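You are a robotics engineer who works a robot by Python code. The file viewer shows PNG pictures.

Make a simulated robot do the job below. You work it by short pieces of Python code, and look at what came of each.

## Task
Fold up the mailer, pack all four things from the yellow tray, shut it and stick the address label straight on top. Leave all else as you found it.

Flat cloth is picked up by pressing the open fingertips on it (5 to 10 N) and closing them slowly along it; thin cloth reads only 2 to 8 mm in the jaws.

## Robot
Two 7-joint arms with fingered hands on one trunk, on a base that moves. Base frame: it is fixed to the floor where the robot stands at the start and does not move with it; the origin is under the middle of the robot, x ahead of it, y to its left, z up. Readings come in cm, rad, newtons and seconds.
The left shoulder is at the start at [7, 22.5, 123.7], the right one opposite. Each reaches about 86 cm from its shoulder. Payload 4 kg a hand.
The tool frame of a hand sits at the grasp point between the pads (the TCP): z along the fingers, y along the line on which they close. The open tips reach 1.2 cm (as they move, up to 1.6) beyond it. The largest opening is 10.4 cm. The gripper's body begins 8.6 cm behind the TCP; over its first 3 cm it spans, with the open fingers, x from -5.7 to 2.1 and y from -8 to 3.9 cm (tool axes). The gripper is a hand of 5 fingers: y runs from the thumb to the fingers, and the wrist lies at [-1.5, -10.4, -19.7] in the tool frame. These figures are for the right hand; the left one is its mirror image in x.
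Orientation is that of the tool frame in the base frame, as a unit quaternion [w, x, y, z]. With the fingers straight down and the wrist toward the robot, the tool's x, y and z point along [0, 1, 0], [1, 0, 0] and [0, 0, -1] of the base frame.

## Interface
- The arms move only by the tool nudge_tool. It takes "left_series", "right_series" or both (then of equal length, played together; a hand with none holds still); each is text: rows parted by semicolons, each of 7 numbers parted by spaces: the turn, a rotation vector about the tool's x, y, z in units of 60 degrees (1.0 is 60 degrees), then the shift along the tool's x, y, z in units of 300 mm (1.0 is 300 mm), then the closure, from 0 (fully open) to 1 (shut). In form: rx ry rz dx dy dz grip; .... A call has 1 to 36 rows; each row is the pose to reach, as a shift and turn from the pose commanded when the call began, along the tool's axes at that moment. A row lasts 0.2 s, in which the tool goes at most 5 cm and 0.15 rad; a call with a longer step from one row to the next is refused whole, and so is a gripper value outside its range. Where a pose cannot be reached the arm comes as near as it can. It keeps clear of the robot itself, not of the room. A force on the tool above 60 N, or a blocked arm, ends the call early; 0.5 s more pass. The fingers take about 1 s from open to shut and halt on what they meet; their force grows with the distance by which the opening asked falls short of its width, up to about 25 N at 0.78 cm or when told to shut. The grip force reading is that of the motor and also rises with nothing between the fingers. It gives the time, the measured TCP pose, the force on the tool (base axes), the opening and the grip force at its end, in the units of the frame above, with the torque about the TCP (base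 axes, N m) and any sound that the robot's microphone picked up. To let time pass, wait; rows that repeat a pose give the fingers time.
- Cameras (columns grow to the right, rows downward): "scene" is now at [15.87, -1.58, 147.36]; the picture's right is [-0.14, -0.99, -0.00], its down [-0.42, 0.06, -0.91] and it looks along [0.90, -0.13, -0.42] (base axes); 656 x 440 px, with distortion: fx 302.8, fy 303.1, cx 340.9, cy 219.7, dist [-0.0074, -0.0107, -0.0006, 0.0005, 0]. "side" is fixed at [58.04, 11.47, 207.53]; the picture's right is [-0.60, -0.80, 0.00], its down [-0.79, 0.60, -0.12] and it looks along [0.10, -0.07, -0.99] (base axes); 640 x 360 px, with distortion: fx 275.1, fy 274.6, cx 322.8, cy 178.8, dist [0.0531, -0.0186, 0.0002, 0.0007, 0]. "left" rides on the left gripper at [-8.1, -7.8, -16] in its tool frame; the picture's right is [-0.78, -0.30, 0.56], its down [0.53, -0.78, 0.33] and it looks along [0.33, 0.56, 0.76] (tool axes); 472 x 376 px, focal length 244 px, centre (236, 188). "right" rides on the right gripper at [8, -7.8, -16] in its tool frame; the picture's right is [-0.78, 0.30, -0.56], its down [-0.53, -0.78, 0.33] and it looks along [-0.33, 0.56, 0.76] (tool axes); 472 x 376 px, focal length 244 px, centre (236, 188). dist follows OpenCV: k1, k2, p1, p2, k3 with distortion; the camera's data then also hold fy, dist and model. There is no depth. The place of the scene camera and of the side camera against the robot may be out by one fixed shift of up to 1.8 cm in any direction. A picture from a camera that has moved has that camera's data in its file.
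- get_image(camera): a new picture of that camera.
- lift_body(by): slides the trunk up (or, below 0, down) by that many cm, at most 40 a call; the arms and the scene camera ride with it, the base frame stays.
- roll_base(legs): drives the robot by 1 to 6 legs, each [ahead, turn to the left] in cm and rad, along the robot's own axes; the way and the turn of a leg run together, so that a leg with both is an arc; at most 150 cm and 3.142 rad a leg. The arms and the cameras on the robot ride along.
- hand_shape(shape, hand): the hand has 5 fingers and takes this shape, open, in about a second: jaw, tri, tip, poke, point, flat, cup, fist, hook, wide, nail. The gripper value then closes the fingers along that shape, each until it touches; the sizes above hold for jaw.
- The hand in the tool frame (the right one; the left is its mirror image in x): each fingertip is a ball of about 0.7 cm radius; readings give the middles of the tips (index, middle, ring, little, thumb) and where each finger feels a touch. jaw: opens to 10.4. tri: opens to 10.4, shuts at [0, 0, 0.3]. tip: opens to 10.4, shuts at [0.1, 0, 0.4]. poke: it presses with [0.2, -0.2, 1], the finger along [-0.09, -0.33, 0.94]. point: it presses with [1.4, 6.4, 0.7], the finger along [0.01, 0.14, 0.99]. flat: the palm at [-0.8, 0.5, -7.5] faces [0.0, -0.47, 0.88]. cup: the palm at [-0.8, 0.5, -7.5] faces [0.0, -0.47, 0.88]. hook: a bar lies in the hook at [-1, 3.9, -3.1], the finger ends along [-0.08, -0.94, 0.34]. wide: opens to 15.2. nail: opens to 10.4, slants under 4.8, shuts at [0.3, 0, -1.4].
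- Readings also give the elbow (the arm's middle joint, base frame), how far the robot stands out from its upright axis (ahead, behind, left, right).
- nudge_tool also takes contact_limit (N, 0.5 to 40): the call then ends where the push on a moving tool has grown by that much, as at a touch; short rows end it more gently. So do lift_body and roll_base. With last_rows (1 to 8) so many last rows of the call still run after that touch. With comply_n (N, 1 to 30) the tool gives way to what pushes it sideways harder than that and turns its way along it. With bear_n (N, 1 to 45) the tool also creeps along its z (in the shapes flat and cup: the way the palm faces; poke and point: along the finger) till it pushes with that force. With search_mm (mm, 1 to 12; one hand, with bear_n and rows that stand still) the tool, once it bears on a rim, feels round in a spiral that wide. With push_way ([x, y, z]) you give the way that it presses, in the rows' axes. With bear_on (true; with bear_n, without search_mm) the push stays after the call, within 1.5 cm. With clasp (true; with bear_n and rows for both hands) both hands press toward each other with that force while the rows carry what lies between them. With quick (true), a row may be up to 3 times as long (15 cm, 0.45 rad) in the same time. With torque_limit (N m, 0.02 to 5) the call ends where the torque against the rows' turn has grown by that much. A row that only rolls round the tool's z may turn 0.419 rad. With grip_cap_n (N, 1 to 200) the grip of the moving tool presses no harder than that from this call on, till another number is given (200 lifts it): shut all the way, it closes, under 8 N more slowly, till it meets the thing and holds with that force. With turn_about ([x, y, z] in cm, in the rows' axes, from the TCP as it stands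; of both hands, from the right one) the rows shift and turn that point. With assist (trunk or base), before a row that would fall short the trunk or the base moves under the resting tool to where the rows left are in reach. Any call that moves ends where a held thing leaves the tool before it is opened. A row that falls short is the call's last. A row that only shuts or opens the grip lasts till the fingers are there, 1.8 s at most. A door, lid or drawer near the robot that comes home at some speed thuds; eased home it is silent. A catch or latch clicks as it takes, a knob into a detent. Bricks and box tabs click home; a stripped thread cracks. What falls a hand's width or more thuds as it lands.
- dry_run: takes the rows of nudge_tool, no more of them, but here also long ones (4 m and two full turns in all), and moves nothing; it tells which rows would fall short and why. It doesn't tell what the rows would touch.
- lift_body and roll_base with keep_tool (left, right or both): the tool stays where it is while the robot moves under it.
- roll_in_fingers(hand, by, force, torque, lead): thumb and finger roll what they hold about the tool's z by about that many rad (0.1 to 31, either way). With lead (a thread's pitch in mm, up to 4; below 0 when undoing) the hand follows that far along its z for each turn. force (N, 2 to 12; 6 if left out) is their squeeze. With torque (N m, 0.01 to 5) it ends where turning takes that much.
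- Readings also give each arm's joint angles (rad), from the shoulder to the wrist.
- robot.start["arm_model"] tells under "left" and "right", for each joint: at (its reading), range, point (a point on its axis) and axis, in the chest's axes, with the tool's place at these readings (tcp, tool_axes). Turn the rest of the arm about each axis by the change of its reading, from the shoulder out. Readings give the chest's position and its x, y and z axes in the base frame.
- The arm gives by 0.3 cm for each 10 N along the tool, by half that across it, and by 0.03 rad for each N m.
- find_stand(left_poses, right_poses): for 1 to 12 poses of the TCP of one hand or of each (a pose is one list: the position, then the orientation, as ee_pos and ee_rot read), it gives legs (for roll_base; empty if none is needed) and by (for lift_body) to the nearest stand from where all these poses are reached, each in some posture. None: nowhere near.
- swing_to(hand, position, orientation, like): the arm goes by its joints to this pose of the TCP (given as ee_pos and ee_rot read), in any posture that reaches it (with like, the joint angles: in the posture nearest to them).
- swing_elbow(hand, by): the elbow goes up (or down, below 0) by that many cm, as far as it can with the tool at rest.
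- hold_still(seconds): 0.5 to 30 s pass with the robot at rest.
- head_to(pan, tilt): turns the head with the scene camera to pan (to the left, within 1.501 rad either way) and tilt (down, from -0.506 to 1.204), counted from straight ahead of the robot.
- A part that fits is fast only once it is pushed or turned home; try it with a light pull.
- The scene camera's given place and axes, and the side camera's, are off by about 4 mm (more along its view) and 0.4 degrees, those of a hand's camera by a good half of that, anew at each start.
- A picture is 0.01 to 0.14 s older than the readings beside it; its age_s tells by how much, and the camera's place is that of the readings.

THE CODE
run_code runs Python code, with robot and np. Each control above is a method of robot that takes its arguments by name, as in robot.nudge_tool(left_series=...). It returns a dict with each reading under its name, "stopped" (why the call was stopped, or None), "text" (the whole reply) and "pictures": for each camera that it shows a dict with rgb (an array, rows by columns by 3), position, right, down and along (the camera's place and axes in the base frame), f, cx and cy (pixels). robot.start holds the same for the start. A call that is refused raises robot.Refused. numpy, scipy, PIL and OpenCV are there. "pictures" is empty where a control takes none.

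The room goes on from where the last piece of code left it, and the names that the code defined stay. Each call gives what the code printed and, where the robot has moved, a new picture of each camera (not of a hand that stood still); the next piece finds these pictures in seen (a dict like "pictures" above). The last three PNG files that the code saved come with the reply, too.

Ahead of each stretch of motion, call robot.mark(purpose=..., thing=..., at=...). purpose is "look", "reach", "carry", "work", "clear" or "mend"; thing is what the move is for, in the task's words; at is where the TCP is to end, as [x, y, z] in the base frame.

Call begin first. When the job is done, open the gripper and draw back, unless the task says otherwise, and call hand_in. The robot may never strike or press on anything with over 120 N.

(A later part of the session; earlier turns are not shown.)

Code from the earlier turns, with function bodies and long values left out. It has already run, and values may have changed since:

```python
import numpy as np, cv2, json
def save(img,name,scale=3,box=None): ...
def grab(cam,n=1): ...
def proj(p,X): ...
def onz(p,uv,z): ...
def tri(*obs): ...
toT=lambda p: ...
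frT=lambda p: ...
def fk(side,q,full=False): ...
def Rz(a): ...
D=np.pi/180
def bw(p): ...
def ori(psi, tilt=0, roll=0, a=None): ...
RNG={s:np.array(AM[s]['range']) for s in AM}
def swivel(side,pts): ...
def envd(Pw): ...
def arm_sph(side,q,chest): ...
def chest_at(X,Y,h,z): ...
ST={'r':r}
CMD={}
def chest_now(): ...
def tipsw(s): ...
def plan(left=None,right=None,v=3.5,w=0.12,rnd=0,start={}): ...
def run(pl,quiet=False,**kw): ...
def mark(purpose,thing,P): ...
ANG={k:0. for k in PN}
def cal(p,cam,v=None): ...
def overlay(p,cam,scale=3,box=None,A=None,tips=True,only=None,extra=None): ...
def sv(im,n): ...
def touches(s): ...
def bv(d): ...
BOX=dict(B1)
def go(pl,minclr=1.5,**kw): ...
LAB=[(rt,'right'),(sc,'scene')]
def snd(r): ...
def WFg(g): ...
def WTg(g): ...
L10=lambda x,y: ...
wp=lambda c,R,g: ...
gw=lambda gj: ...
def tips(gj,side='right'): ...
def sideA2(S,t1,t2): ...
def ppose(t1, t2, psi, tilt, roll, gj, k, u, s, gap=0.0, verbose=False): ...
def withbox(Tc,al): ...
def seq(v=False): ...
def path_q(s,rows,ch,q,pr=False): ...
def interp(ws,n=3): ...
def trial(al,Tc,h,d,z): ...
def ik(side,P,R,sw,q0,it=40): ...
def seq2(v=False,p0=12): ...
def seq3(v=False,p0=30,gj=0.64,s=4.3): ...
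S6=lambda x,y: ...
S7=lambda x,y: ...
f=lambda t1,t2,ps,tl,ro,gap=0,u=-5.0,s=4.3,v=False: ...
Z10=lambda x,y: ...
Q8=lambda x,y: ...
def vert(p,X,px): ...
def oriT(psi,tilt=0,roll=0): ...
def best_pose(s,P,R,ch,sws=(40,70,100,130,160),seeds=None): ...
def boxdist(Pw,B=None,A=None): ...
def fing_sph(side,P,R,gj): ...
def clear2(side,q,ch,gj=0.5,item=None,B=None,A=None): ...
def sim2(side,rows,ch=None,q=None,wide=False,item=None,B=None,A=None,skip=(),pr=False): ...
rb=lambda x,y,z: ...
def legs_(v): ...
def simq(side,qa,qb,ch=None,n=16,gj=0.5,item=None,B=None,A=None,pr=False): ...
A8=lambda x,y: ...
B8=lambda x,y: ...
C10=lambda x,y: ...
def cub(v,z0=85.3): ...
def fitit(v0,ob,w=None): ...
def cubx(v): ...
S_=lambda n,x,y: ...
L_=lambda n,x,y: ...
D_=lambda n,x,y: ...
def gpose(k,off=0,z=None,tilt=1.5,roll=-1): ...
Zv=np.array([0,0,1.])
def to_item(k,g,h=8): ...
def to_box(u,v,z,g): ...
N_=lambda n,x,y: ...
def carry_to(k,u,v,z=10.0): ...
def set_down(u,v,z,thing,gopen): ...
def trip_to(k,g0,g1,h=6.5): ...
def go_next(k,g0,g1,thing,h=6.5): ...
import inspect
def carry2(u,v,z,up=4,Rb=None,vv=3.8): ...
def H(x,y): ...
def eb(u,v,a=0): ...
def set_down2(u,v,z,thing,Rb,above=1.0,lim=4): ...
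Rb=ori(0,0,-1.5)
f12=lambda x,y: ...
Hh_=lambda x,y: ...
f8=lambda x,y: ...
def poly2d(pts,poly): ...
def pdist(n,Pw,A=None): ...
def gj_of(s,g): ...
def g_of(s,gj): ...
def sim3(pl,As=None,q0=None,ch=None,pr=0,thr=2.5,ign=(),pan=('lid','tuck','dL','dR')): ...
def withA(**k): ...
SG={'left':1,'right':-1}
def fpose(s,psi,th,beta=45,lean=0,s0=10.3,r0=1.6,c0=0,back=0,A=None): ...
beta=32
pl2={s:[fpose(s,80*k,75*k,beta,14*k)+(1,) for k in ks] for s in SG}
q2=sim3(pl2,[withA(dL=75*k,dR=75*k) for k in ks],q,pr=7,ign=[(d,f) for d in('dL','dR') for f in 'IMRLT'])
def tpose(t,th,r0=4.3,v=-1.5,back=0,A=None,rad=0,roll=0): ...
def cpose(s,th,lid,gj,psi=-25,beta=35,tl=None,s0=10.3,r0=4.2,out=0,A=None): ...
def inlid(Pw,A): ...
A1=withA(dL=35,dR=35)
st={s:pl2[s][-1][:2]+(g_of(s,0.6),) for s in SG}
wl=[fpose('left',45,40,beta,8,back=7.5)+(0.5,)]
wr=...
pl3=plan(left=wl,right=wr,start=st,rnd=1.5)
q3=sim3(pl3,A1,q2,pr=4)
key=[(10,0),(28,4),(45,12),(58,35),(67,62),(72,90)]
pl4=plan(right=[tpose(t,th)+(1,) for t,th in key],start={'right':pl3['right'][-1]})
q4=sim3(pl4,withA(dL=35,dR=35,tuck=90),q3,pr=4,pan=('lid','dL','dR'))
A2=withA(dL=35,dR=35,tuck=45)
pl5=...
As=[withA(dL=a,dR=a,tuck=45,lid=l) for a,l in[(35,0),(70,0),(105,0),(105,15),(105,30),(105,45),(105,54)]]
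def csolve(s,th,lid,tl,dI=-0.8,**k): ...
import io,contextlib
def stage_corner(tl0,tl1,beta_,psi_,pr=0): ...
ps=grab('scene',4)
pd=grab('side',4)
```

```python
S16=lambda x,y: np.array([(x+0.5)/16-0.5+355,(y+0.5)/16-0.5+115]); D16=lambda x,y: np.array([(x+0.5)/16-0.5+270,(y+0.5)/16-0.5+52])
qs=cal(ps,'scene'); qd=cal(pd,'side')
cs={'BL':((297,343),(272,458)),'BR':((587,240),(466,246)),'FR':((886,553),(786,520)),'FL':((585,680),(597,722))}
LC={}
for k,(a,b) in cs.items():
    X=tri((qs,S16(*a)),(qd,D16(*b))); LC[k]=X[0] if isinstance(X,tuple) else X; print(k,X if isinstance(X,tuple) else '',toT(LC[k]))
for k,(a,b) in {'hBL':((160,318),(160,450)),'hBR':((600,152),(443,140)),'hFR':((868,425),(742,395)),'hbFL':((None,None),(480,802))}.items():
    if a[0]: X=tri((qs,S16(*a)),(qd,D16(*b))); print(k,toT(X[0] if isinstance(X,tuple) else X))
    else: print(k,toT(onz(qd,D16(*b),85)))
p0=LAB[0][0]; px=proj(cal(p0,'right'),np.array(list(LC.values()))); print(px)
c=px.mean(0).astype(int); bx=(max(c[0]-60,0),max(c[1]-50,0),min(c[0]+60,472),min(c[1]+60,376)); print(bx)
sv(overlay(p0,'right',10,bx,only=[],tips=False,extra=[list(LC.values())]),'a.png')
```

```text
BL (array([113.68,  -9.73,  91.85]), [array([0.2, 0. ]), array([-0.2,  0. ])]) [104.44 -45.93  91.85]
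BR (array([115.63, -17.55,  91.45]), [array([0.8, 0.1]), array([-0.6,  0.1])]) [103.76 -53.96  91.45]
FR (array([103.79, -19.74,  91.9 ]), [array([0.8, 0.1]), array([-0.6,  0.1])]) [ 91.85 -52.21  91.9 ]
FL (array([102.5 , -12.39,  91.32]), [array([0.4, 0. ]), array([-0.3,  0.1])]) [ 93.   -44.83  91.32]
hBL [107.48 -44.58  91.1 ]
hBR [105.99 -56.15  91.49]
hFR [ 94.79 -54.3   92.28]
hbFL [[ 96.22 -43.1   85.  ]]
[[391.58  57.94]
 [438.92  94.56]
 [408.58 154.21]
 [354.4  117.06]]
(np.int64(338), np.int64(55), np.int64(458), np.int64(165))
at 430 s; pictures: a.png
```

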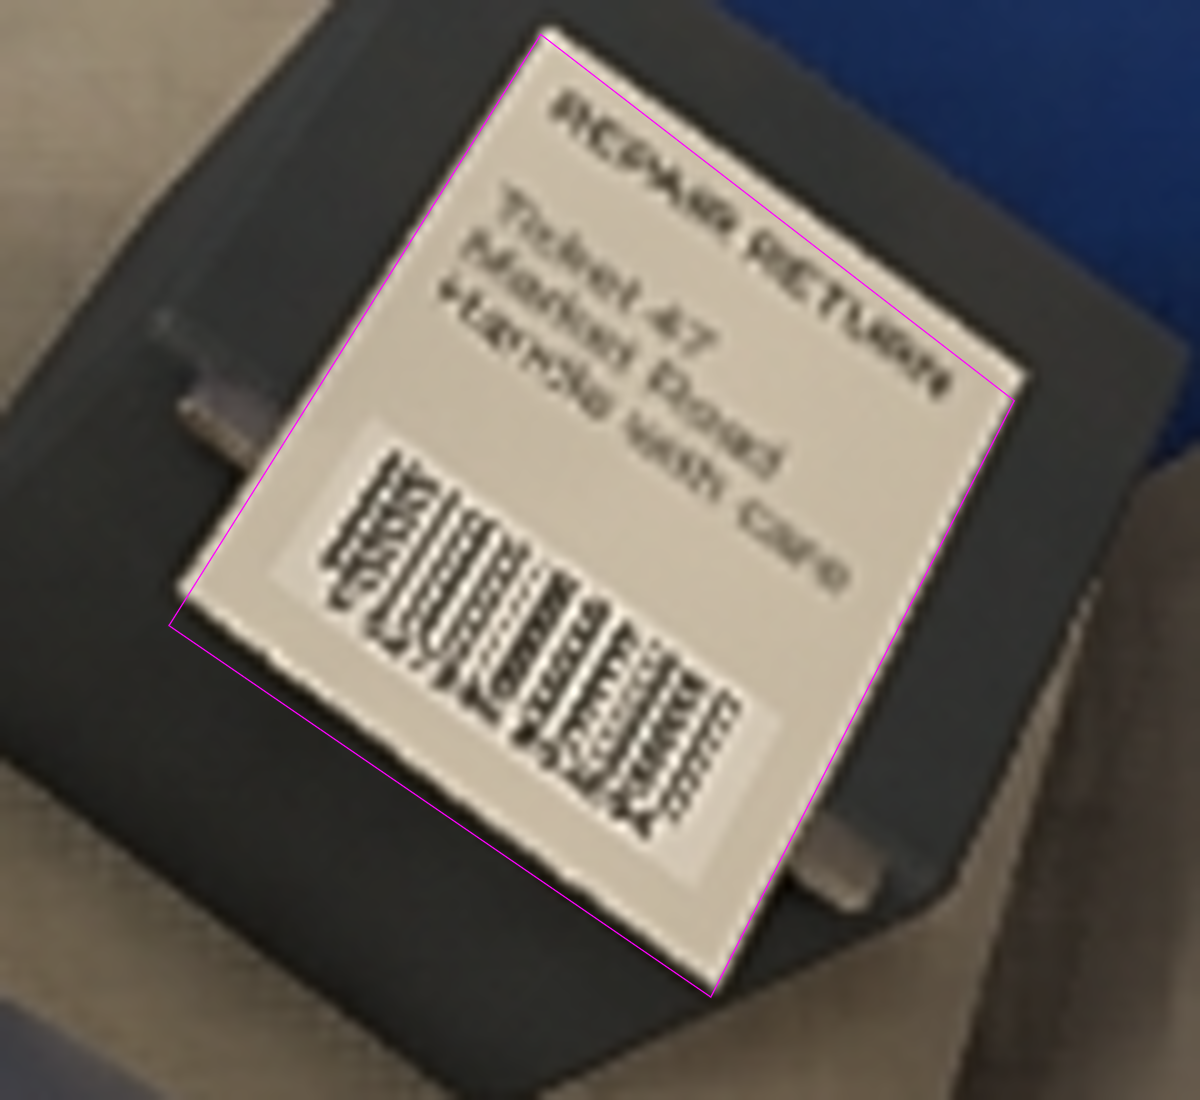

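```python
kw=dict(psi=-20,beta=30)
POS={'right':{'c0':cpose('right',35,0,0.45,tl=20,**kw),'c1':csolve('right',105,54,25,**kw)[:2],'tk':(bw([-5.5,-1,13]),ori(0,15)),'pick':(frT([93.2,-48.6,91.8]),oriT(-8,60)),'put':(bw([-4.8,0,9.5]),ori(0,65))},
     'left':{'c0':cpose('left',35,0,0.45,tl=20,**kw),'c1':csolve('left',105,54,25,**kw)[:2],'prs':(bw([3.5,1,8.3]),ori(-40,10,-15))}}
def rate(s,P,R,ch):
    o=best_pose(s,P,R,ch,sws=(30,55,80,105))
    return ' '.join('%d:%.0f/%.1f/%.1f'%(sw,min(c,20),m,-q[5]) for sw,c,m,q in o)
for X,Y,h,z in[(29,8,-40,140),(29,2,-35,138),(29,2,-45,138),(29,-4,-30,136),(29,-4,-20,136),(29,-10,-15,134)]:
    ch=chest_at(X,Y,h,z); print('==',X,Y,h,z)
    for s in POS:
        for k,(P,R) in POS[s].items(): print('   ',s[0],k,rate(s,P,R,ch))
```

```text
== 29 8 -40 140
    r c0 30:20/0.7/0.9 55:15/0.9/0.6 80:11/0.9/0.4 105:11/0.6/0.3
    r c1 30:17/0.8/0.6 55:17/0.8/0.5 80:12/0.8/0.6 105:13/0.5/0.7
    r tk 30:13/0.4/1.6 55:13/0.3/1.7 80:13/0.3/1.7 105:13/0.3/1.6
    r pick 
    r put 30:4/0.3/1.6 55:4/0.2/1.7 80:4/0.1/1.9 105:4/-0.1/2.0
    l c0 30:-2/0.8/1.1 55:1/1.1/0.8 80:8/0.9/0.5 105:9/0.2/0.3
    l c1 30:-5/0.8/0.9 55:-4/0.9/0.6 80:-0/0.9/0.3 105:2/0.4/0.1
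    l prs 30:-2/0.7/1.0 55:-3/1.0/0.7 80:2/1.1/0.4 105:7/0.7/0.2
== 29 2 -35 138
    r c0 30:18/0.7/0.9 55:9/0.7/0.8 80:6/0.7/0.6 105:5/0.6/0.6
    r c1 30:17/0.6/0.7 55:11/0.6/0.7 80:9/0.6/0.8 105:8/0.4/1.0
    r tk 30:13/0.3/1.7 55:13/0.2/1.8 80:13/0.2/1.8 105:13/0.2/1.7
    r pick 
    r put 30:4/0.2/1.7 55:4/0.1/1.9 80:4/-0.0/2.1 105:4/-0.1/2.1
    l c0 30:-3/0.8/1.2 55:-0/1.1/0.9 80:7/0.9/0.6 105:11/0.2/0.4
    l c1 30:-4/0.8/1.0 55:-5/0.8/0.7 80:-2/0.8/0.4 105:2/-0.2/0.1
    l prs 30:-1/0.8/1.1 55:-4/1.0/0.8 80:1/1.0/0.5 105:6/0.7/0.2
== 29 2 -45 138
    r c0 30:18/0.6/0.9 55:11/0.8/0.7 80:7/0.8/0.6 105:7/0.6/0.5
    r c1 30:17/0.7/0.7 55:13/0.7/0.7 80:9/0.7/0.8 105:10/0.4/0.9
    r tk 30:13/0.2/1.7 55:13/0.3/1.7 80:13/0.2/1.7 105:13/0.0/1.6
    r pick 
    r put 30:4/0.1/1.6 55:4/0.1/1.8 80:4/-0.0/1.9 105:4/-0.2/2.0
    l c0 30:-4/0.8/1.2 55:-1/0.9/0.9 80:6/0.9/0.6 105:10/0.3/0.3
    l c1 30:-4/0.7/1.1 55:-5/0.7/0.7 80:-2/0.7/0.4 105:2/-0.2/0.1
    l prs 30:-1/0.8/1.1 55:-4/0.8/0.8 80:1/0.8/0.5 105:7/0.8/0.2
== 29 -4 -30 136
    r c0 30:12/0.5/1.0 55:5/0.5/0.9 80:0/0.5/0.8 105:-1/0.5/0.8
    r c1 30:12/0.5/0.9 55:7/0.5/1.0 80:4/0.5/1.1 105:4/0.3/1.2
    r tk 30:13/0.1/1.9 55:13/0.0/2.0 80:13/0.1/2.0 105:13/0.1/1.8
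    r pick 
    r put 30:4/0.2/1.8 55:4/-0.0/2.0 80:4/-0.1/2.2 105:4/-0.2/2.2
    l c0 30:-4/0.7/1.3 55:-1/1.0/1.0 80:6/0.9/0.7 105:11/0.2/0.5
    l c1 30:-4/0.8/1.2 55:-5/0.8/0.8 80:-3/0.8/0.5 105:1/0.0/0.2
    l prs 30:-0/0.8/1.2 55:-3/0.9/0.9 80:-0/0.9/0.6 105:5/0.7/0.3
== 29 -4 -20 136
    r c0 30:12/0.3/1.0 55:5/0.3/0.9 80:-1/0.3/0.9 105:-3/0.3/0.8
    r c1 30:11/0.3/0.9 55:6/0.3/1.0 80:2/0.3/1.2 105:4/0.3/1.3
    r tk 30:13/0.0/2.0 55:13/-0.1/2.1 80:13/-0.0/2.0 105:13/0.2/1.8
    r pick 30:-2/-0.1/0.8 55:-2/0.1/0.8 80:-2/0.1/0.9 105:-2/0.0/0.9
    r put 30:4/0.1/1.9 55:4/-0.1/2.2 80:4/-0.3/2.3 105:4/-0.3/2.3
    l c0 30:-3/0.8/1.2 55:0/1.0/1.0 80:6/0.8/0.7 105:11/0.2/0.5
    l c1 30:-4/0.8/1.1 55:-5/0.9/0.8 80:-3/0.9/0.5 105:0/-0.1/0.2
    l prs 30:0/0.7/1.2 55:-2/0.9/0.9 80:-0/1.0/0.6 105:5/0.5/0.3
== 29 -10 -15 134
    r c0 30:8/0.2/1.2 55:-1/0.2/1.1 80:-6/0.2/1.1 105:-7/0.2/1.1
    r c1 30:7/0.3/1.1 55:1/0.3/1.3 80:0/0.3/1.5 105:4/0.2/1.6
    r tk 30:13/-0.1/2.1 55:13/-0.2/2.2 80:13/-0.1/2.1 105:13/0.1/1.9
    r pick 30:-2/-0.0/0.5 55:-2/0.2/0.6 80:-2/0.3/0.8 105:-2/0.2/1.0
    r put 30:4/-0.0/2.1 55:4/-0.2/2.2 80:4/-0.3/2.4 105:4/-0.3/2.4
    l c0 30:-2/0.7/1.3 55:-0/0.9/1.1 80:4/0.7/0.8 105:9/0.1/0.6
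    l c1 30:-3/0.8/1.2 55:-4/0.9/0.9 80:-4/0.8/0.6 105:-0/0.1/0.4
    l prs 30:2/0.7/1.3 55:-1/0.9/1.0 80:-1/1.0/0.7 105:4/0.5/0.4
at 430 s; pictures: none, as the robot has not moved
```

```python
def quick_path(s,rows,q,ch=None):
    ch=ch or chest_now(); cl=99; q6=9; jm=9; we=0; sws=[]
    for P,R,g in rows:
        q,e=ik(s,ch[1].T@(P-ch[0]),ch[1].T@R,None,q); C,rr=arm_sph(s,q,ch); d=envd(C)
        cl=min(cl,(d['board']-rr).min(),(d['wall']-rr).min()); q6=min(q6,abs(q[5])); jm=min(jm,np.minimum(q-RNG[s][:,0],RNG[s][:,1]-q).min()); we=max(we,e); sws.append(swivel(s,fk(s,q,True)[2])/D)
    return q,(round(cl,1),round(q6,2),round(jm,2),round(we,3),int(min(sws)),int(sws[-1]))
seq=[(a,0) for a in np.linspace(35,105,6)]+[(105,l) for l in np.linspace(0,54,10)[1:]]
for s in('left','right'):
  for b_ in(15,25,40,50):
    for p_ in(-15,-30):
        for tl0,tl1 in[(5,5),(15,10),(15,25),(30,30)]:
            kw=dict(psi=p_,beta=b_)
            pre=cpose(s,35,0,0.4,tl=tl0,out=1.2,**kw)+(0.4,)
            if s=='left': pa=plan(left=[fpose('left',45,40,beta,8,back=7.5)+(0.5,),(pre[0]+bv([-1,3.5,5]),pre[1],0.4),pre],start=st); q=q2[s]
            else: pa=plan(right=[tpose(60,60,back=4)+(0.6,),(bw([3,-10,30]),None,None),(pre[0]+bv([-1,-3.5,5]),pre[1],0.4),pre],start={'right':pl4['right'][-1]}); q=q4[s]
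            q,o1=quick_path(s,pa[s],q)
            q,o2=quick_path(s,[csolve(s,a,l,tl0+(tl1-tl0)*l/54,dI=-0.8-(105-a)*0.05,**kw) for a,l in seq],q)
            if min(o1[0],o2[0])>1.5 and min(o1[2],o2[2])>0.2: print(s[0],b_,p_,tl0,tl1,[float(x) for x in o1],[float(x) for x in o2])
```

```text
l 15 -15 5 5 [5.9, 0.59, 0.57, 0.0, 58.0, 82.0] [4.8, 0.47, 0.94, 0.001, 84.0, 85.0]
l 15 -15 15 10 [5.9, 0.32, 0.57, 0.0, 58.0, 92.0] [3.3, 0.33, 0.95, 0.001, 84.0, 84.0]
l 15 -30 5 5 [5.9, 0.59, 0.57, 0.0, 58.0, 77.0] [6.0, 0.47, 0.8, 0.001, 78.0, 86.0]
l 15 -30 15 10 [5.9, 0.42, 0.57, 0.0, 58.0, 85.0] [6.2, 0.28, 0.84, 0.001, 87.0, 96.0]
l 25 -15 5 5 [5.9, 0.56, 0.57, 0.0, 58.0, 76.0] [5.0, 0.35, 0.87, 0.001, 78.0, 87.0]
l 25 -15 15 10 [5.9, 0.35, 0.57, 0.001, 58.0, 84.0] [4.6, 0.17, 0.84, 0.001, 87.0, 97.0]
l 25 -30 5 5 [5.9, 0.56, 0.33, 0.0, 58.0, 69.0] [5.5, 0.59, 0.54, 0.001, 71.0, 78.0]
l 25 -30 15 10 [5.9, 0.42, 0.57, 0.0, 58.0, 75.0] [5.4, 0.43, 0.81, 0.001, 77.0, 84.0]
l 25 -30 15 25 [5.9, 0.42, 0.57, 0.0, 58.0, 75.0] [2.5, 0.16, 0.81, 0.001, 77.0, 85.0]
l 40 -15 5 5 [5.9, 0.47, 0.27, 0.001, 58.0, 64.0] [3.2, 0.54, 0.57, 0.001, 68.0, 73.0]
l 40 -15 15 10 [5.9, 0.29, 0.57, 0.001, 58.0, 67.0] [2.9, 0.42, 0.71, 0.001, 69.0, 76.0]
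l 40 -15 30 30 [5.9, 0.06, 0.39, 0.0, 58.0, 124.0] [2.5, 0.32, 0.45, 0.001, 105.0, 105.0]
l 50 -15 30 30 [5.9, 0.06, 0.29, 0.001, 58.0, 133.0] [4.1, 0.63, 0.32, 0.001, 120.0, 121.0]
r 15 -15 5 5 [14.1, 0.63, 0.53, 0.0, 40.0, 77.0] [20.0, 0.64, 0.9, 0.001, 73.0, 73.0]
r 15 -15 15 10 [14.1, 0.49, 0.53, 0.0, 40.0, 80.0] [20.9, 0.53, 0.95, 0.001, 72.0, 72.0]
r 15 -15 15 25 [14.1, 0.49, 0.53, 0.0, 40.0, 80.0] [20.9, 0.53, 0.92, 0.001, 63.0, 63.0]
r 15 -15 30 30 [14.1, 0.43, 0.53, 0.0, 40.0, 75.0] [22.3, 0.47, 0.9, 0.001, 62.0, 62.0]
r 15 -30 5 5 [14.1, 0.48, 0.52, 0.001, 40.0, 91.0] [19.9, 0.36, 0.76, 0.001, 93.0, 97.0]
r 15 -30 15 10 [14.1, 0.24, 0.53, 0.001, 40.0, 104.0] [21.4, 0.23, 0.64, 0.001, 92.0, 92.0]
r 15 -30 15 25 [14.1, 0.24, 0.53, 0.001, 40.0, 104.0] [21.3, 0.23, 0.64, 0.001, 76.0, 76.0]
r 15 -30 30 30 [14.1, 0.25, 0.52, 0.001, 40.0, 90.0] [20.9, 0.28, 0.94, 0.001, 72.0, 72.0]
r 25 -15 5 5 [14.1, 0.47, 0.53, 0.0, 40.0, 87.0] [19.0, 0.38, 0.95, 0.001, 86.0, 86.0]
r 25 -15 15 10 [14.1, 0.16, 0.53, 0.001, 40.0, 102.0] [19.7, 0.22, 0.85, 0.001, 81.0, 81.0]
r 25 -15 15 25 [14.1, 0.16, 0.53, 0.001, 40.0, 102.0] [19.7, 0.22, 0.85, 0.001, 65.0, 65.0]
r 25 -15 30 30 [14.1, 0.19, 0.53, 0.001, 40.0, 83.0] [20.9, 0.23, 0.95, 0.001, 63.0, 63.0]
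r 25 -30 5 5 [14.1, 0.27, 0.53, 0.001, 40.0, 91.0] [16.8, 0.21, 0.63, 0.001, 93.0, 103.0]
r 25 -30 30 30 [14.1, 0.02, 0.53, 0.001, 41.0, 103.0] [20.4, 0.01, 0.76, 0.001, 77.0, 77.0]
r 40 -15 15 10 [14.1, 0.06, 0.26, 0.0, 40.0, 128.0] [17.5, 0.01, 0.36, 0.001, 100.0, 101.0]
r 40 -15 15 25 [14.1, 0.06, 0.26, 0.0, 40.0, 128.0] [17.5, 0.01, 0.36, 0.001, 75.0, 75.0]
r 40 -15 30 30 [14.1, 0.08, 0.52, 0.0, 40.0, 86.0] [19.2, 0.0, 1.0, 0.001, 67.0, 67.0]
r 40 -30 30 30 [14.1, 0.09, 0.53, 0.0, 40.0, 105.0] [16.8, 0.14, 0.74, 0.001, 89.0, 89.0]
r 50 -15 15 10 [12.4, 0.03, 0.53, 0.001, 40.0, 115.0] [15.2, 0.26, 0.6, 0.001, 102.0, 103.0]
r 50 -15 15 25 [12.4, 0.03, 0.53, 0.001, 40.0, 115.0] [15.2, 0.23, 0.6, 0.001, 85.0, 85.0]
r 50 -15 30 30 [14.1, 0.06, 0.53, 0.0, 40.0, 75.0] [16.8, 0.24, 0.93, 0.001, 64.0, 64.0]
r 50 -30 30 30 [11.5, 0.06, 0.53, 0.0, 40.0, 96.0] [13.9, 0.4, 0.69, 0.001, 88.0, 88.0]
at 430 s; pictures: none, as the robot has not moved
```

```python
L0=CMD['left'][0]; RL=CMD['left'][1]
mark('clear','spare battery',L0+Zv*8)
r=run({'left':[(L0,RL,0.33)]},grip_cap_n=200,quiet=True); snd(r)
wl=[(L0+Zv*8.5+bv([-0.4,0,0]),Rb,0.33),(bw([0.0,11,20]),None,0.4),fpose('left',0,0,beta,back=9.5,c0=1.0)+(0.5,),fpose('left',0,0,beta,back=4.6)+(0.55,)]
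wr=[fpose('right',0,0,beta,back=10)+(gw(0.55),),fpose('right',0,0,beta,back=4.6)+(gw(0.55),)]
pl1=plan(left=wl,right=wr,v=3.0,w=0.11,rnd=2); sim3(pl1)
mark('reach','dust flaps of the mailer lid',fpose('left',0,0,beta)[0])
r=go(pl1,1.0); snd(r)
pL=grab('left',2); pR=grab('right',2); ps=grab('scene',2)
sv(overlay(pL,'left',2.5,only=['lid','tuck','dL','dR','F','B','oL','oR']),'a.png'); sv(overlay(pR,'right',2.5,only=['lid','tuck','dL','dR','F','B','oL','oR']),'b.png')
sv(overlay(ps,'scene',8,(295,145,445,290),only=['F','B','oL','oR','lid','tuck','dL','dR']),'c.png')
```

```text
sound: []
left 15 rows {'board': (1.6, 0, 'fa2'), 'walls': (0.4, 0, 'Lp'), 'table': (2.7, 0, 'M'), 'lid': (1.4, 0, 'Rp'), 'tuck': (2.2, 8, 'Ip'), 'dL': (1.8, 0, 'Lp')} jm (0.73, 2, 0) e 0.001 dq 0.24 sw 83 [ 1.07  0.66 -1.36  1.15  1.53 -0.59  0.47]
right 15 rows {'lid': (3.8, 14, 'I'), 'tuck': (4.3, 14, 'I'), 'dR': (2.5, 14, 'M')} jm (0.34, 4, 0) e 0.000 dq 0.13 sw 47 [ 0.68  0.47 -0.68  1.32  0.88 -0.9   0.67]
 hand-hand (20.3, 5, 'cam', 'cam')
 pred left 15 rows clr (1.6, 'board', 0) jm (0.73, 2, 0) ikerr 0.001 sw 83
 pred right 15 rows clr (16.9, 'wall', 10) jm (0.34, 4, 0) ikerr 0.000 sw 47
 dry: every row is in reach
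t 435.6 stopped: None chest z 144.49
   left joints allow a turn about the tool's z of : [0.873, -1.571]
   right joints allow a turn about the tool's z of : [1.745, -1.222]
  left box [ 9.1  14.93 21.29] err [ 0.02  0.16 -0.09] rot 0.010 F [-0.4   0.14  0.3 ] w 4.7 gf 0.0 sw 80 clr 10.1 shelf q [ 1.04  0.64 -1.3   1.13  1.51 -0.62  0.45]
  right box [  9.23 -14.76  21.13] err [ 0.15  0.01 -0.25] rot 0.009 F [ 1.02 -0.29  0.  ] w 4.67 gf 0.0 sw 45 clr 18.9 wall q [ 0.67  0.45 -0.65  1.31  0.85 -0.92  0.64]
   sound: []
at 436 s; pictures: scene, right, left, side, a.png, b.png, c.png
```

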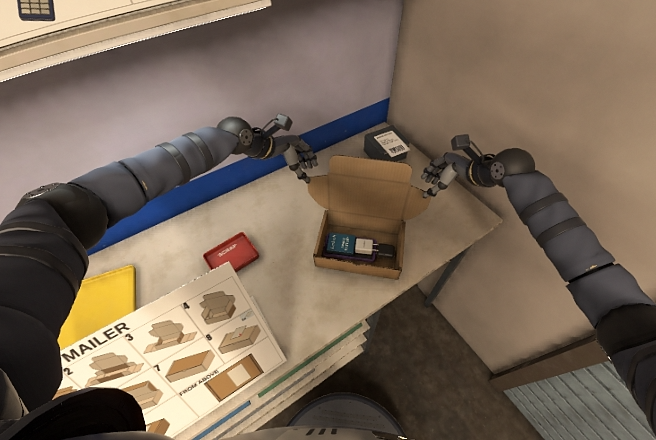

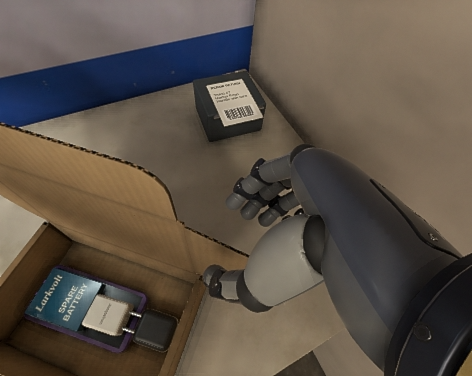

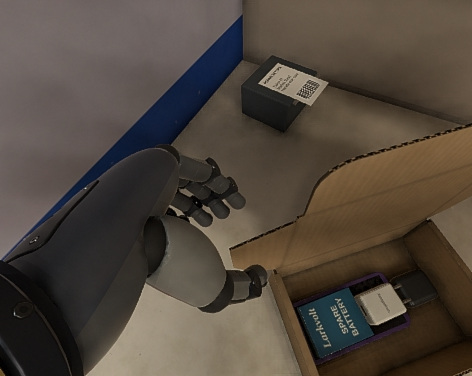

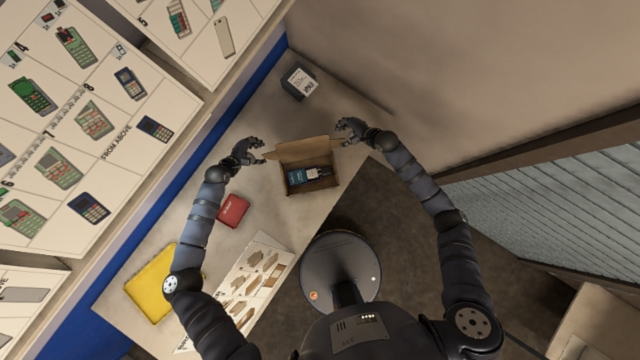

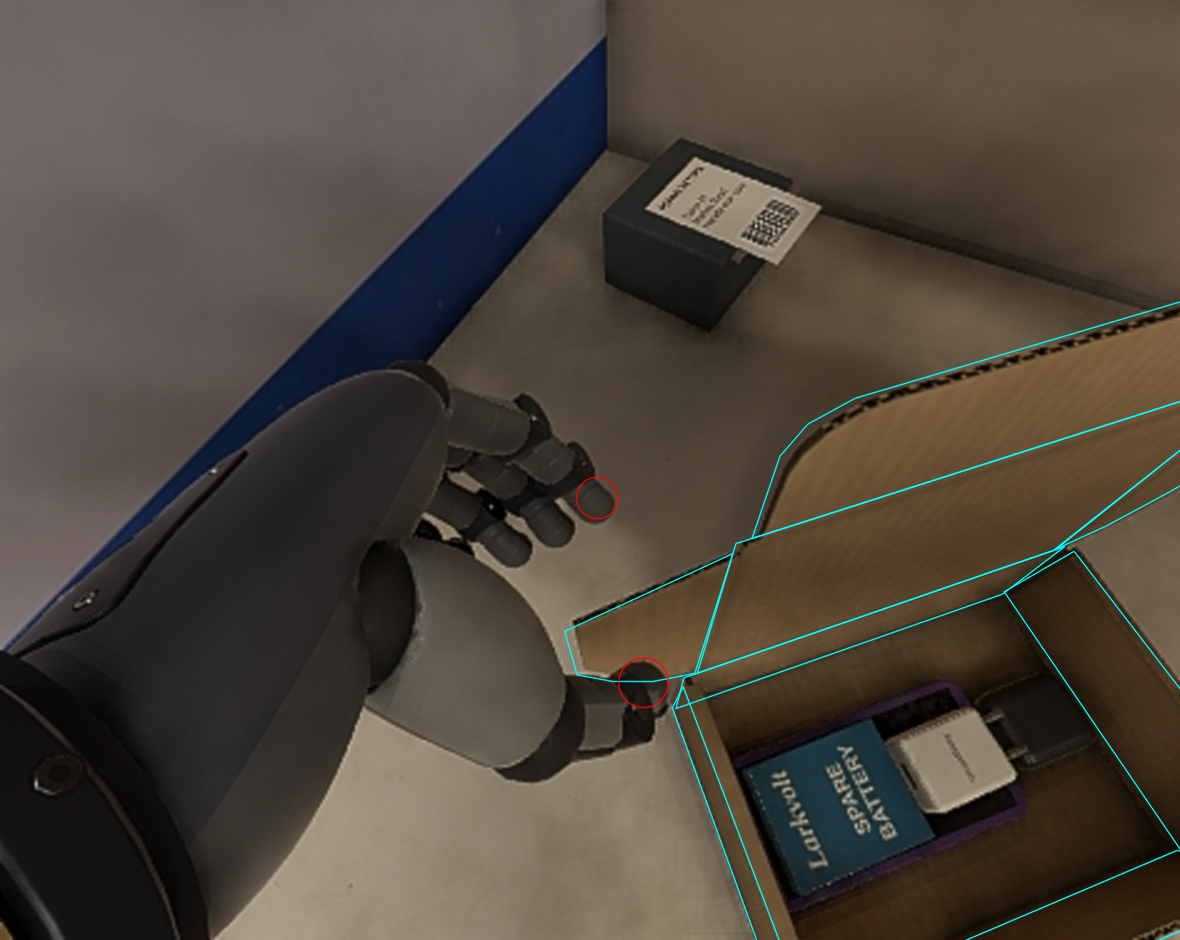

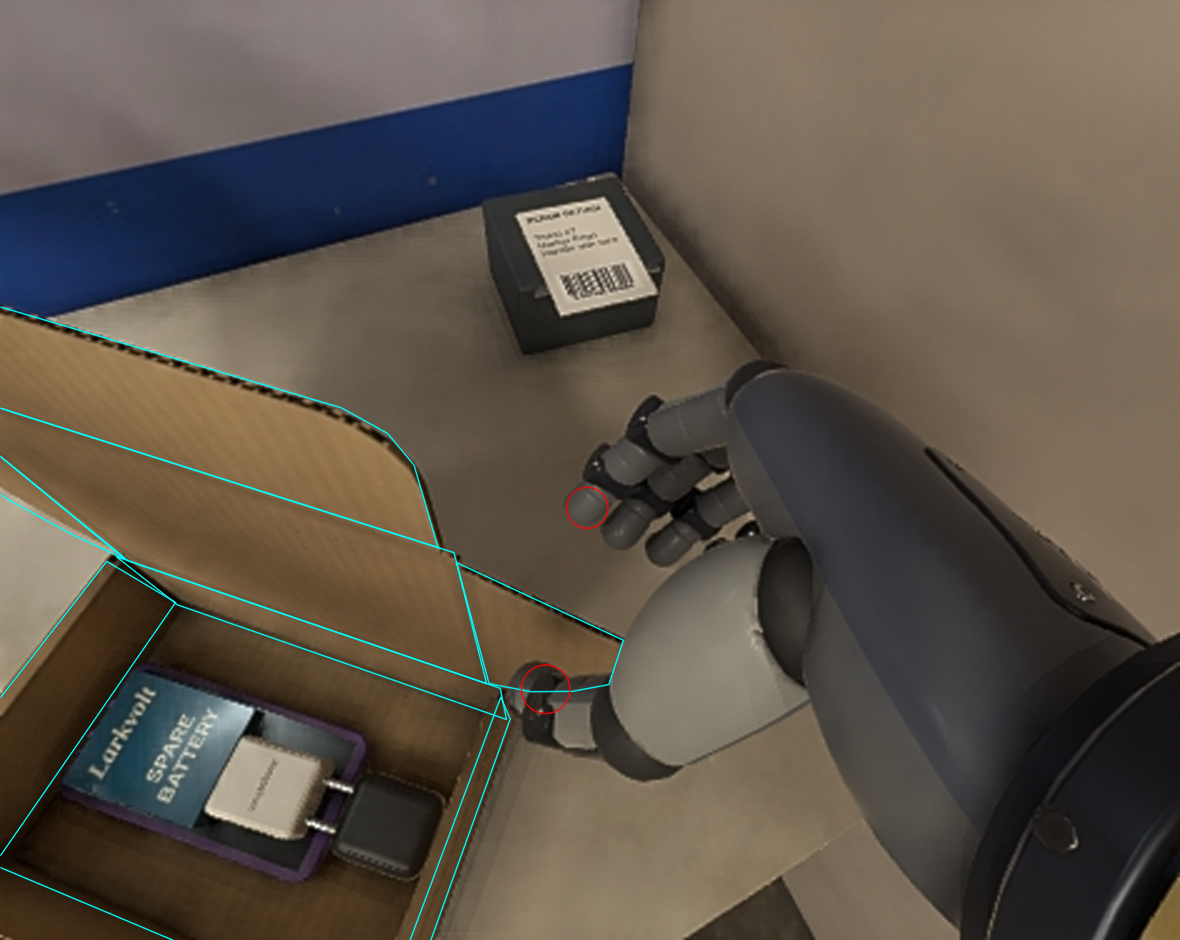

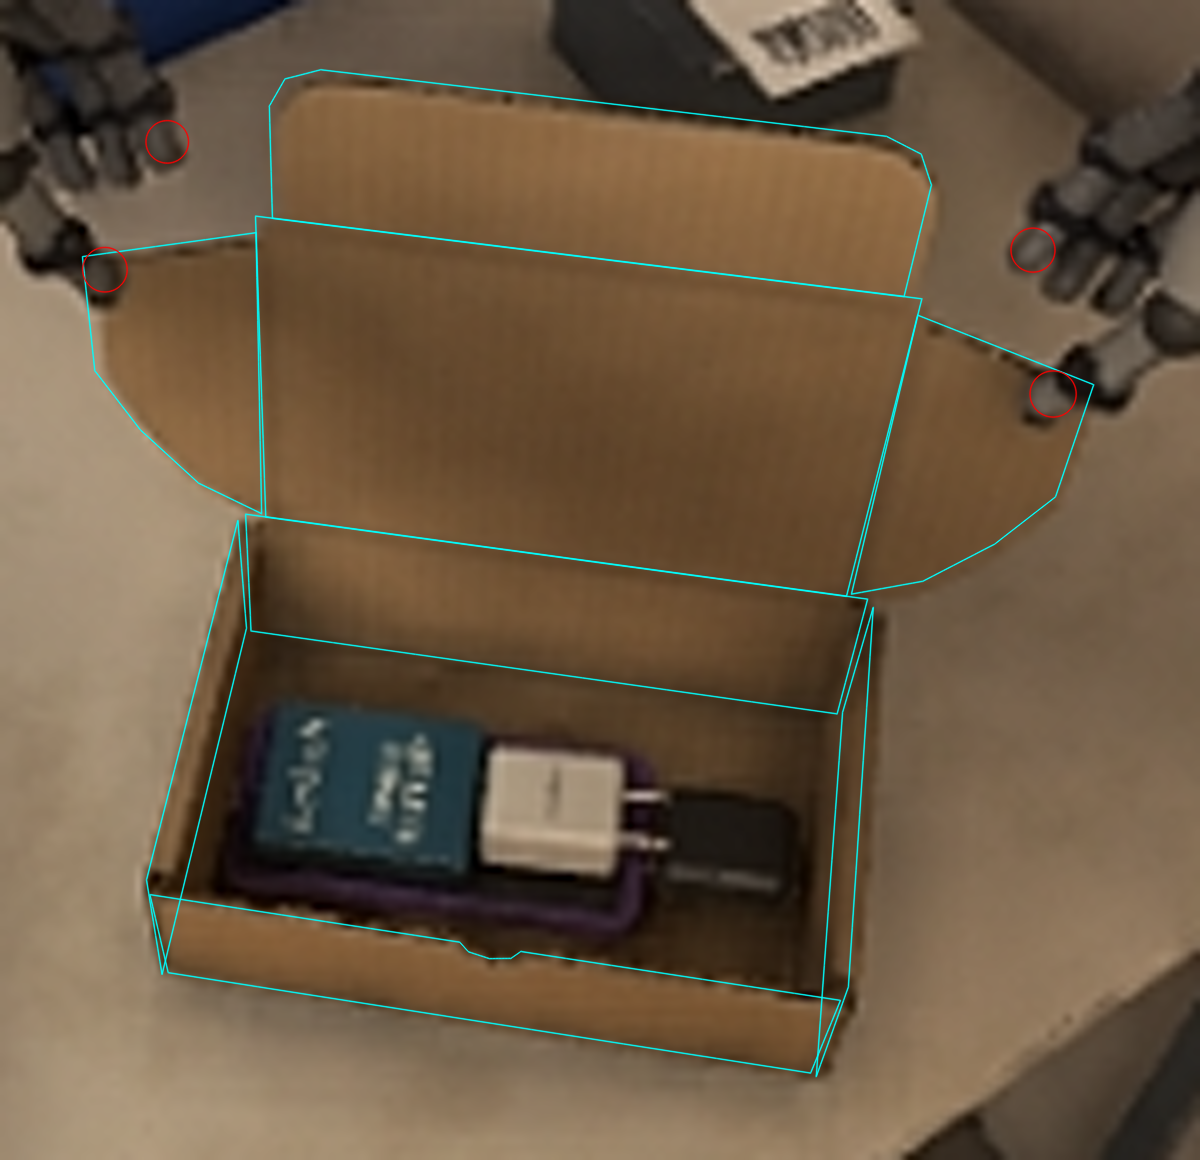

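```python
LAB2=[(pL,'left'),(pR,'right')]
BOX['c']=BOX['c']+bv([0,-0.15,0])
pl=plan(**{s:[fpose(s,0,0,beta,back=1.5)+(g_of(s,0.6),),fpose(s,0,0,beta)+(g_of(s,0.75),)] for s in SG},v=1.3)
pl={s:pl[s]+[pl[s][-1][:2]+(1.0,)] for s in SG}
r=go(pl); snd(r)
for s in SG: print(s,touches(s)); print(inlid(tipsw(s),ANG).round(2).tolist(), r[s+'_contact_torque'] if s+'_contact_torque' in r else [k for k in r if 'torq' in k])
```

```text
pred left 7 rows clr (10.4, 'shelf', 0) jm (0.97, 2, 5) ikerr 0.000 sw 80
 pred right 7 rows clr (19.2, 'wall', 0) jm (0.79, 2, 6) ikerr 0.000 sw 43
 dry: every row is in reach
t 439.4 stopped: None chest z 144.37
   left_touch : [[-1.09, 0.07, 0.35], [0.98, -0.04, 0.43], [2.73, -0.15, -0.01], None, [-0.08, -0.17, 0.2]]
   right_touch : [[0.69, 0.2, 0.31], [-1.19, 0.06, 0.25], [-2.7, -0.07, -0.04], [-4.2, -0.22, -1.24], [0.04, -0.22, 0.22]]
   left joints allow a turn about the tool's z of : [0.0, -1.571]
   right joints allow a turn about the tool's z of : [1.571, -1.047]
  left box [ 8.76 12.47 17.38] err [-0.01  0.13 -0.11] rot 0.009 F [ 0.35  1.38 -0.1 ] w 0.01 gf 24.9 sw 81 clr 11.0 board q [ 1.    0.57 -1.34  1.07  1.48 -0.55  0.46]
  right box [  8.77 -12.42  17.4 ] err [ 0.01 -0.08 -0.09] rot 0.004 F [-1.03 -1.81  0.3 ] w 0.0 gf 24.9 sw 45 clr 20.7 wall q [ 0.65  0.4  -0.7   1.23  0.83 -0.82  0.64]
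   sound: []
left [([-1.09, 0.07, 0.35], [8.84, 11.35, 17.65]), ([0.98, -0.04, 0.43], [8.64, 13.07, 16.5]), ([2.73, -0.15, -0.01], [8.49, 14.79, 15.97]), None, ([-0.08, -0.17, 0.2], [8.57, 12.29, 17.27])]
[[10.78, 0.92, -0.5], [9.64, 2.55, -0.49], [9.08, 4.23, -0.4], [9.24, 6.27, -0.38], [10.37, 1.5, 0.69]] ['left_wrist_torque', 'right_wrist_torque']
right [([0.69, 0.2, 0.31], [8.98, -11.67, 17.49]), ([-1.19, 0.06, 0.25], [8.77, -13.29, 16.56]), ([-2.7, -0.07, -0.04], [8.6, -14.73, 16.02]), ([-4.2, -0.22, -1.24], [8.48, -16.64, 16.25]), ([0.04, -0.22, 0.22], [8.54, -12.27, 17.25])]
[[10.68, 1.09, -0.62], [9.6, 2.69, -0.5], [9.05, 4.08, -0.39], [9.36, 6.15, -0.33], [10.3, 1.66, 0.57]] ['left_wrist_torque', 'right_wrist_torque']
at 440 s; pictures: scene, right, left, side
```

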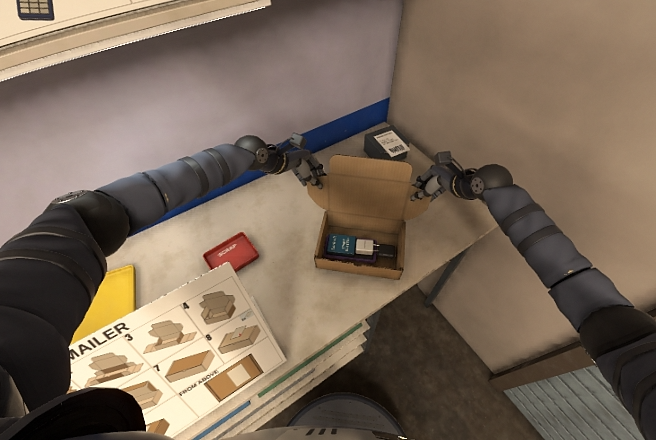

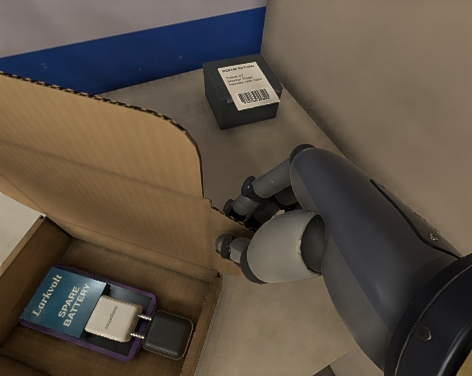

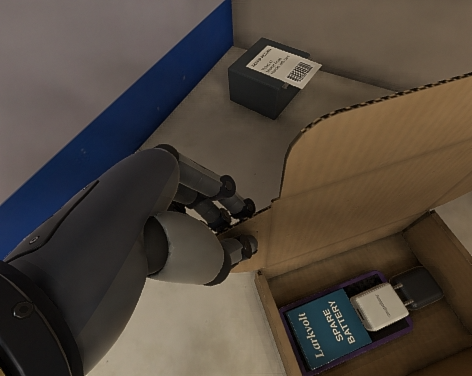

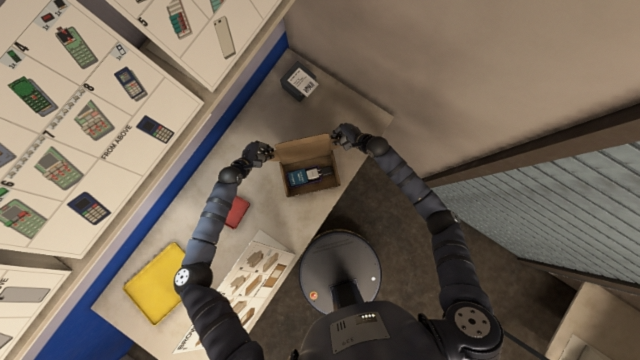

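```python
def rollrows(k0,k1,n):
    w=np.ones(n); w[0]=w[-1]=0.5; ks=k0+(k1-k0)*np.cumsum(w)/w.sum()
    return {s:[fpose(s,80*k,72*k,beta,14*k)+(1,) for k in ks] for s in SG},ks
pl,ks=rollrows(0,0.5,8)
mark('work','dust flaps of the mailer lid',fpose('left',80,72,beta,14)[0])
r=go(pl); snd(r)
for s in SG: print(s,touches(s)); print(np.array(r[s+'_wrist_torque'])@Rz(BOX['a']))
A=withA(dL=36,dR=36)
pL=grab('left',2); pR=grab('right',2); ps=grab('scene',2)
sv(overlay(ps,'scene',8,(295,145,445,290),A=A,only=['F','B','oL','oR','lid','tuck','dL','dR']),'c.png')
sv(overlay(pL,'left',2.5,A=A,only=['lid','tuck','dL','dR','F','B','oL','oR']),'a.png'); sv(overlay(pR,'right',2.5,A=A,only=['lid','tuck','dL','dR','F','B','oL','oR']),'b.png')
```

```text
pred left 8 rows clr (6.2, 'board', 7) jm (0.98, 2, 7) ikerr 0.000 sw 70
 pred right 8 rows clr (21.1, 'wall', 0) jm (0.61, 2, 7) ikerr 0.001 sw 26
 dry: every row is in reach
t 441.6 stopped: None chest z 144.36
   left_touch : [[-0.72, 0.0, 0.48], [1.24, 0.03, 0.47], [2.68, -0.09, -0.01], None, [-0.06, -0.21, 0.19]]
   right_touch : [[0.7, 0.14, 0.33], [-1.23, 0.09, 0.37], [-2.71, -0.06, -0.03], [-4.11, -0.23, -1.21], [-0.03, -0.18, 0.24]]
   left joints allow a turn about the tool's z of : [2.094, -1.745]
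   right joints allow a turn about the tool's z of : [2.094, -2.618]
  left box [ 7.85 11.9  17.6 ] err [ 0.14 -0.12  0.04] rot 0.010 F [ 0.83 -0.83 -0.1 ] w 0.01 gf 25.1 sw 69 clr 6.1 board q [ 0.81  0.57 -1.18  1.41  0.4  -0.89  1.89]
  right box [  7.71 -11.96  17.4 ] err [ 0.    0.06 -0.16] rot 0.011 F [0.75 1.46 0.6 ] w 0.0 gf 24.6 sw 28 clr 24.1 holder q [ 0.45  0.22 -0.57  1.46  0.01 -1.1   1.57]
   sound: []
left [([-0.72, 0.0, 0.48], [8.4, 11.23, 17.6]), ([1.24, 0.03, 0.47], [7.27, 12.41, 16.52]), ([2.68, -0.09, -0.01], [6.21, 13.43, 16.14]), None, ([-0.06, -0.21, 0.19], [7.77, 11.64, 17.51])]
[ 0.21 -0.01 -0.12]
right [([0.7, 0.14, 0.33], [8.31, -11.47, 17.5]), ([-1.23, 0.09, 0.37], [7.16, -12.57, 16.4]), ([-2.71, -0.06, -0.03], [6.08, -13.55, 15.93]), ([-4.11, -0.23, -1.21], [4.82, -14.87, 16.14]), ([-0.03, -0.18, 0.24], [7.62, -11.75, 17.21])]
[-0.18  0.    0.11]
at 442 s; pictures: scene, right, left, side, c.png, a.png, b.png
```

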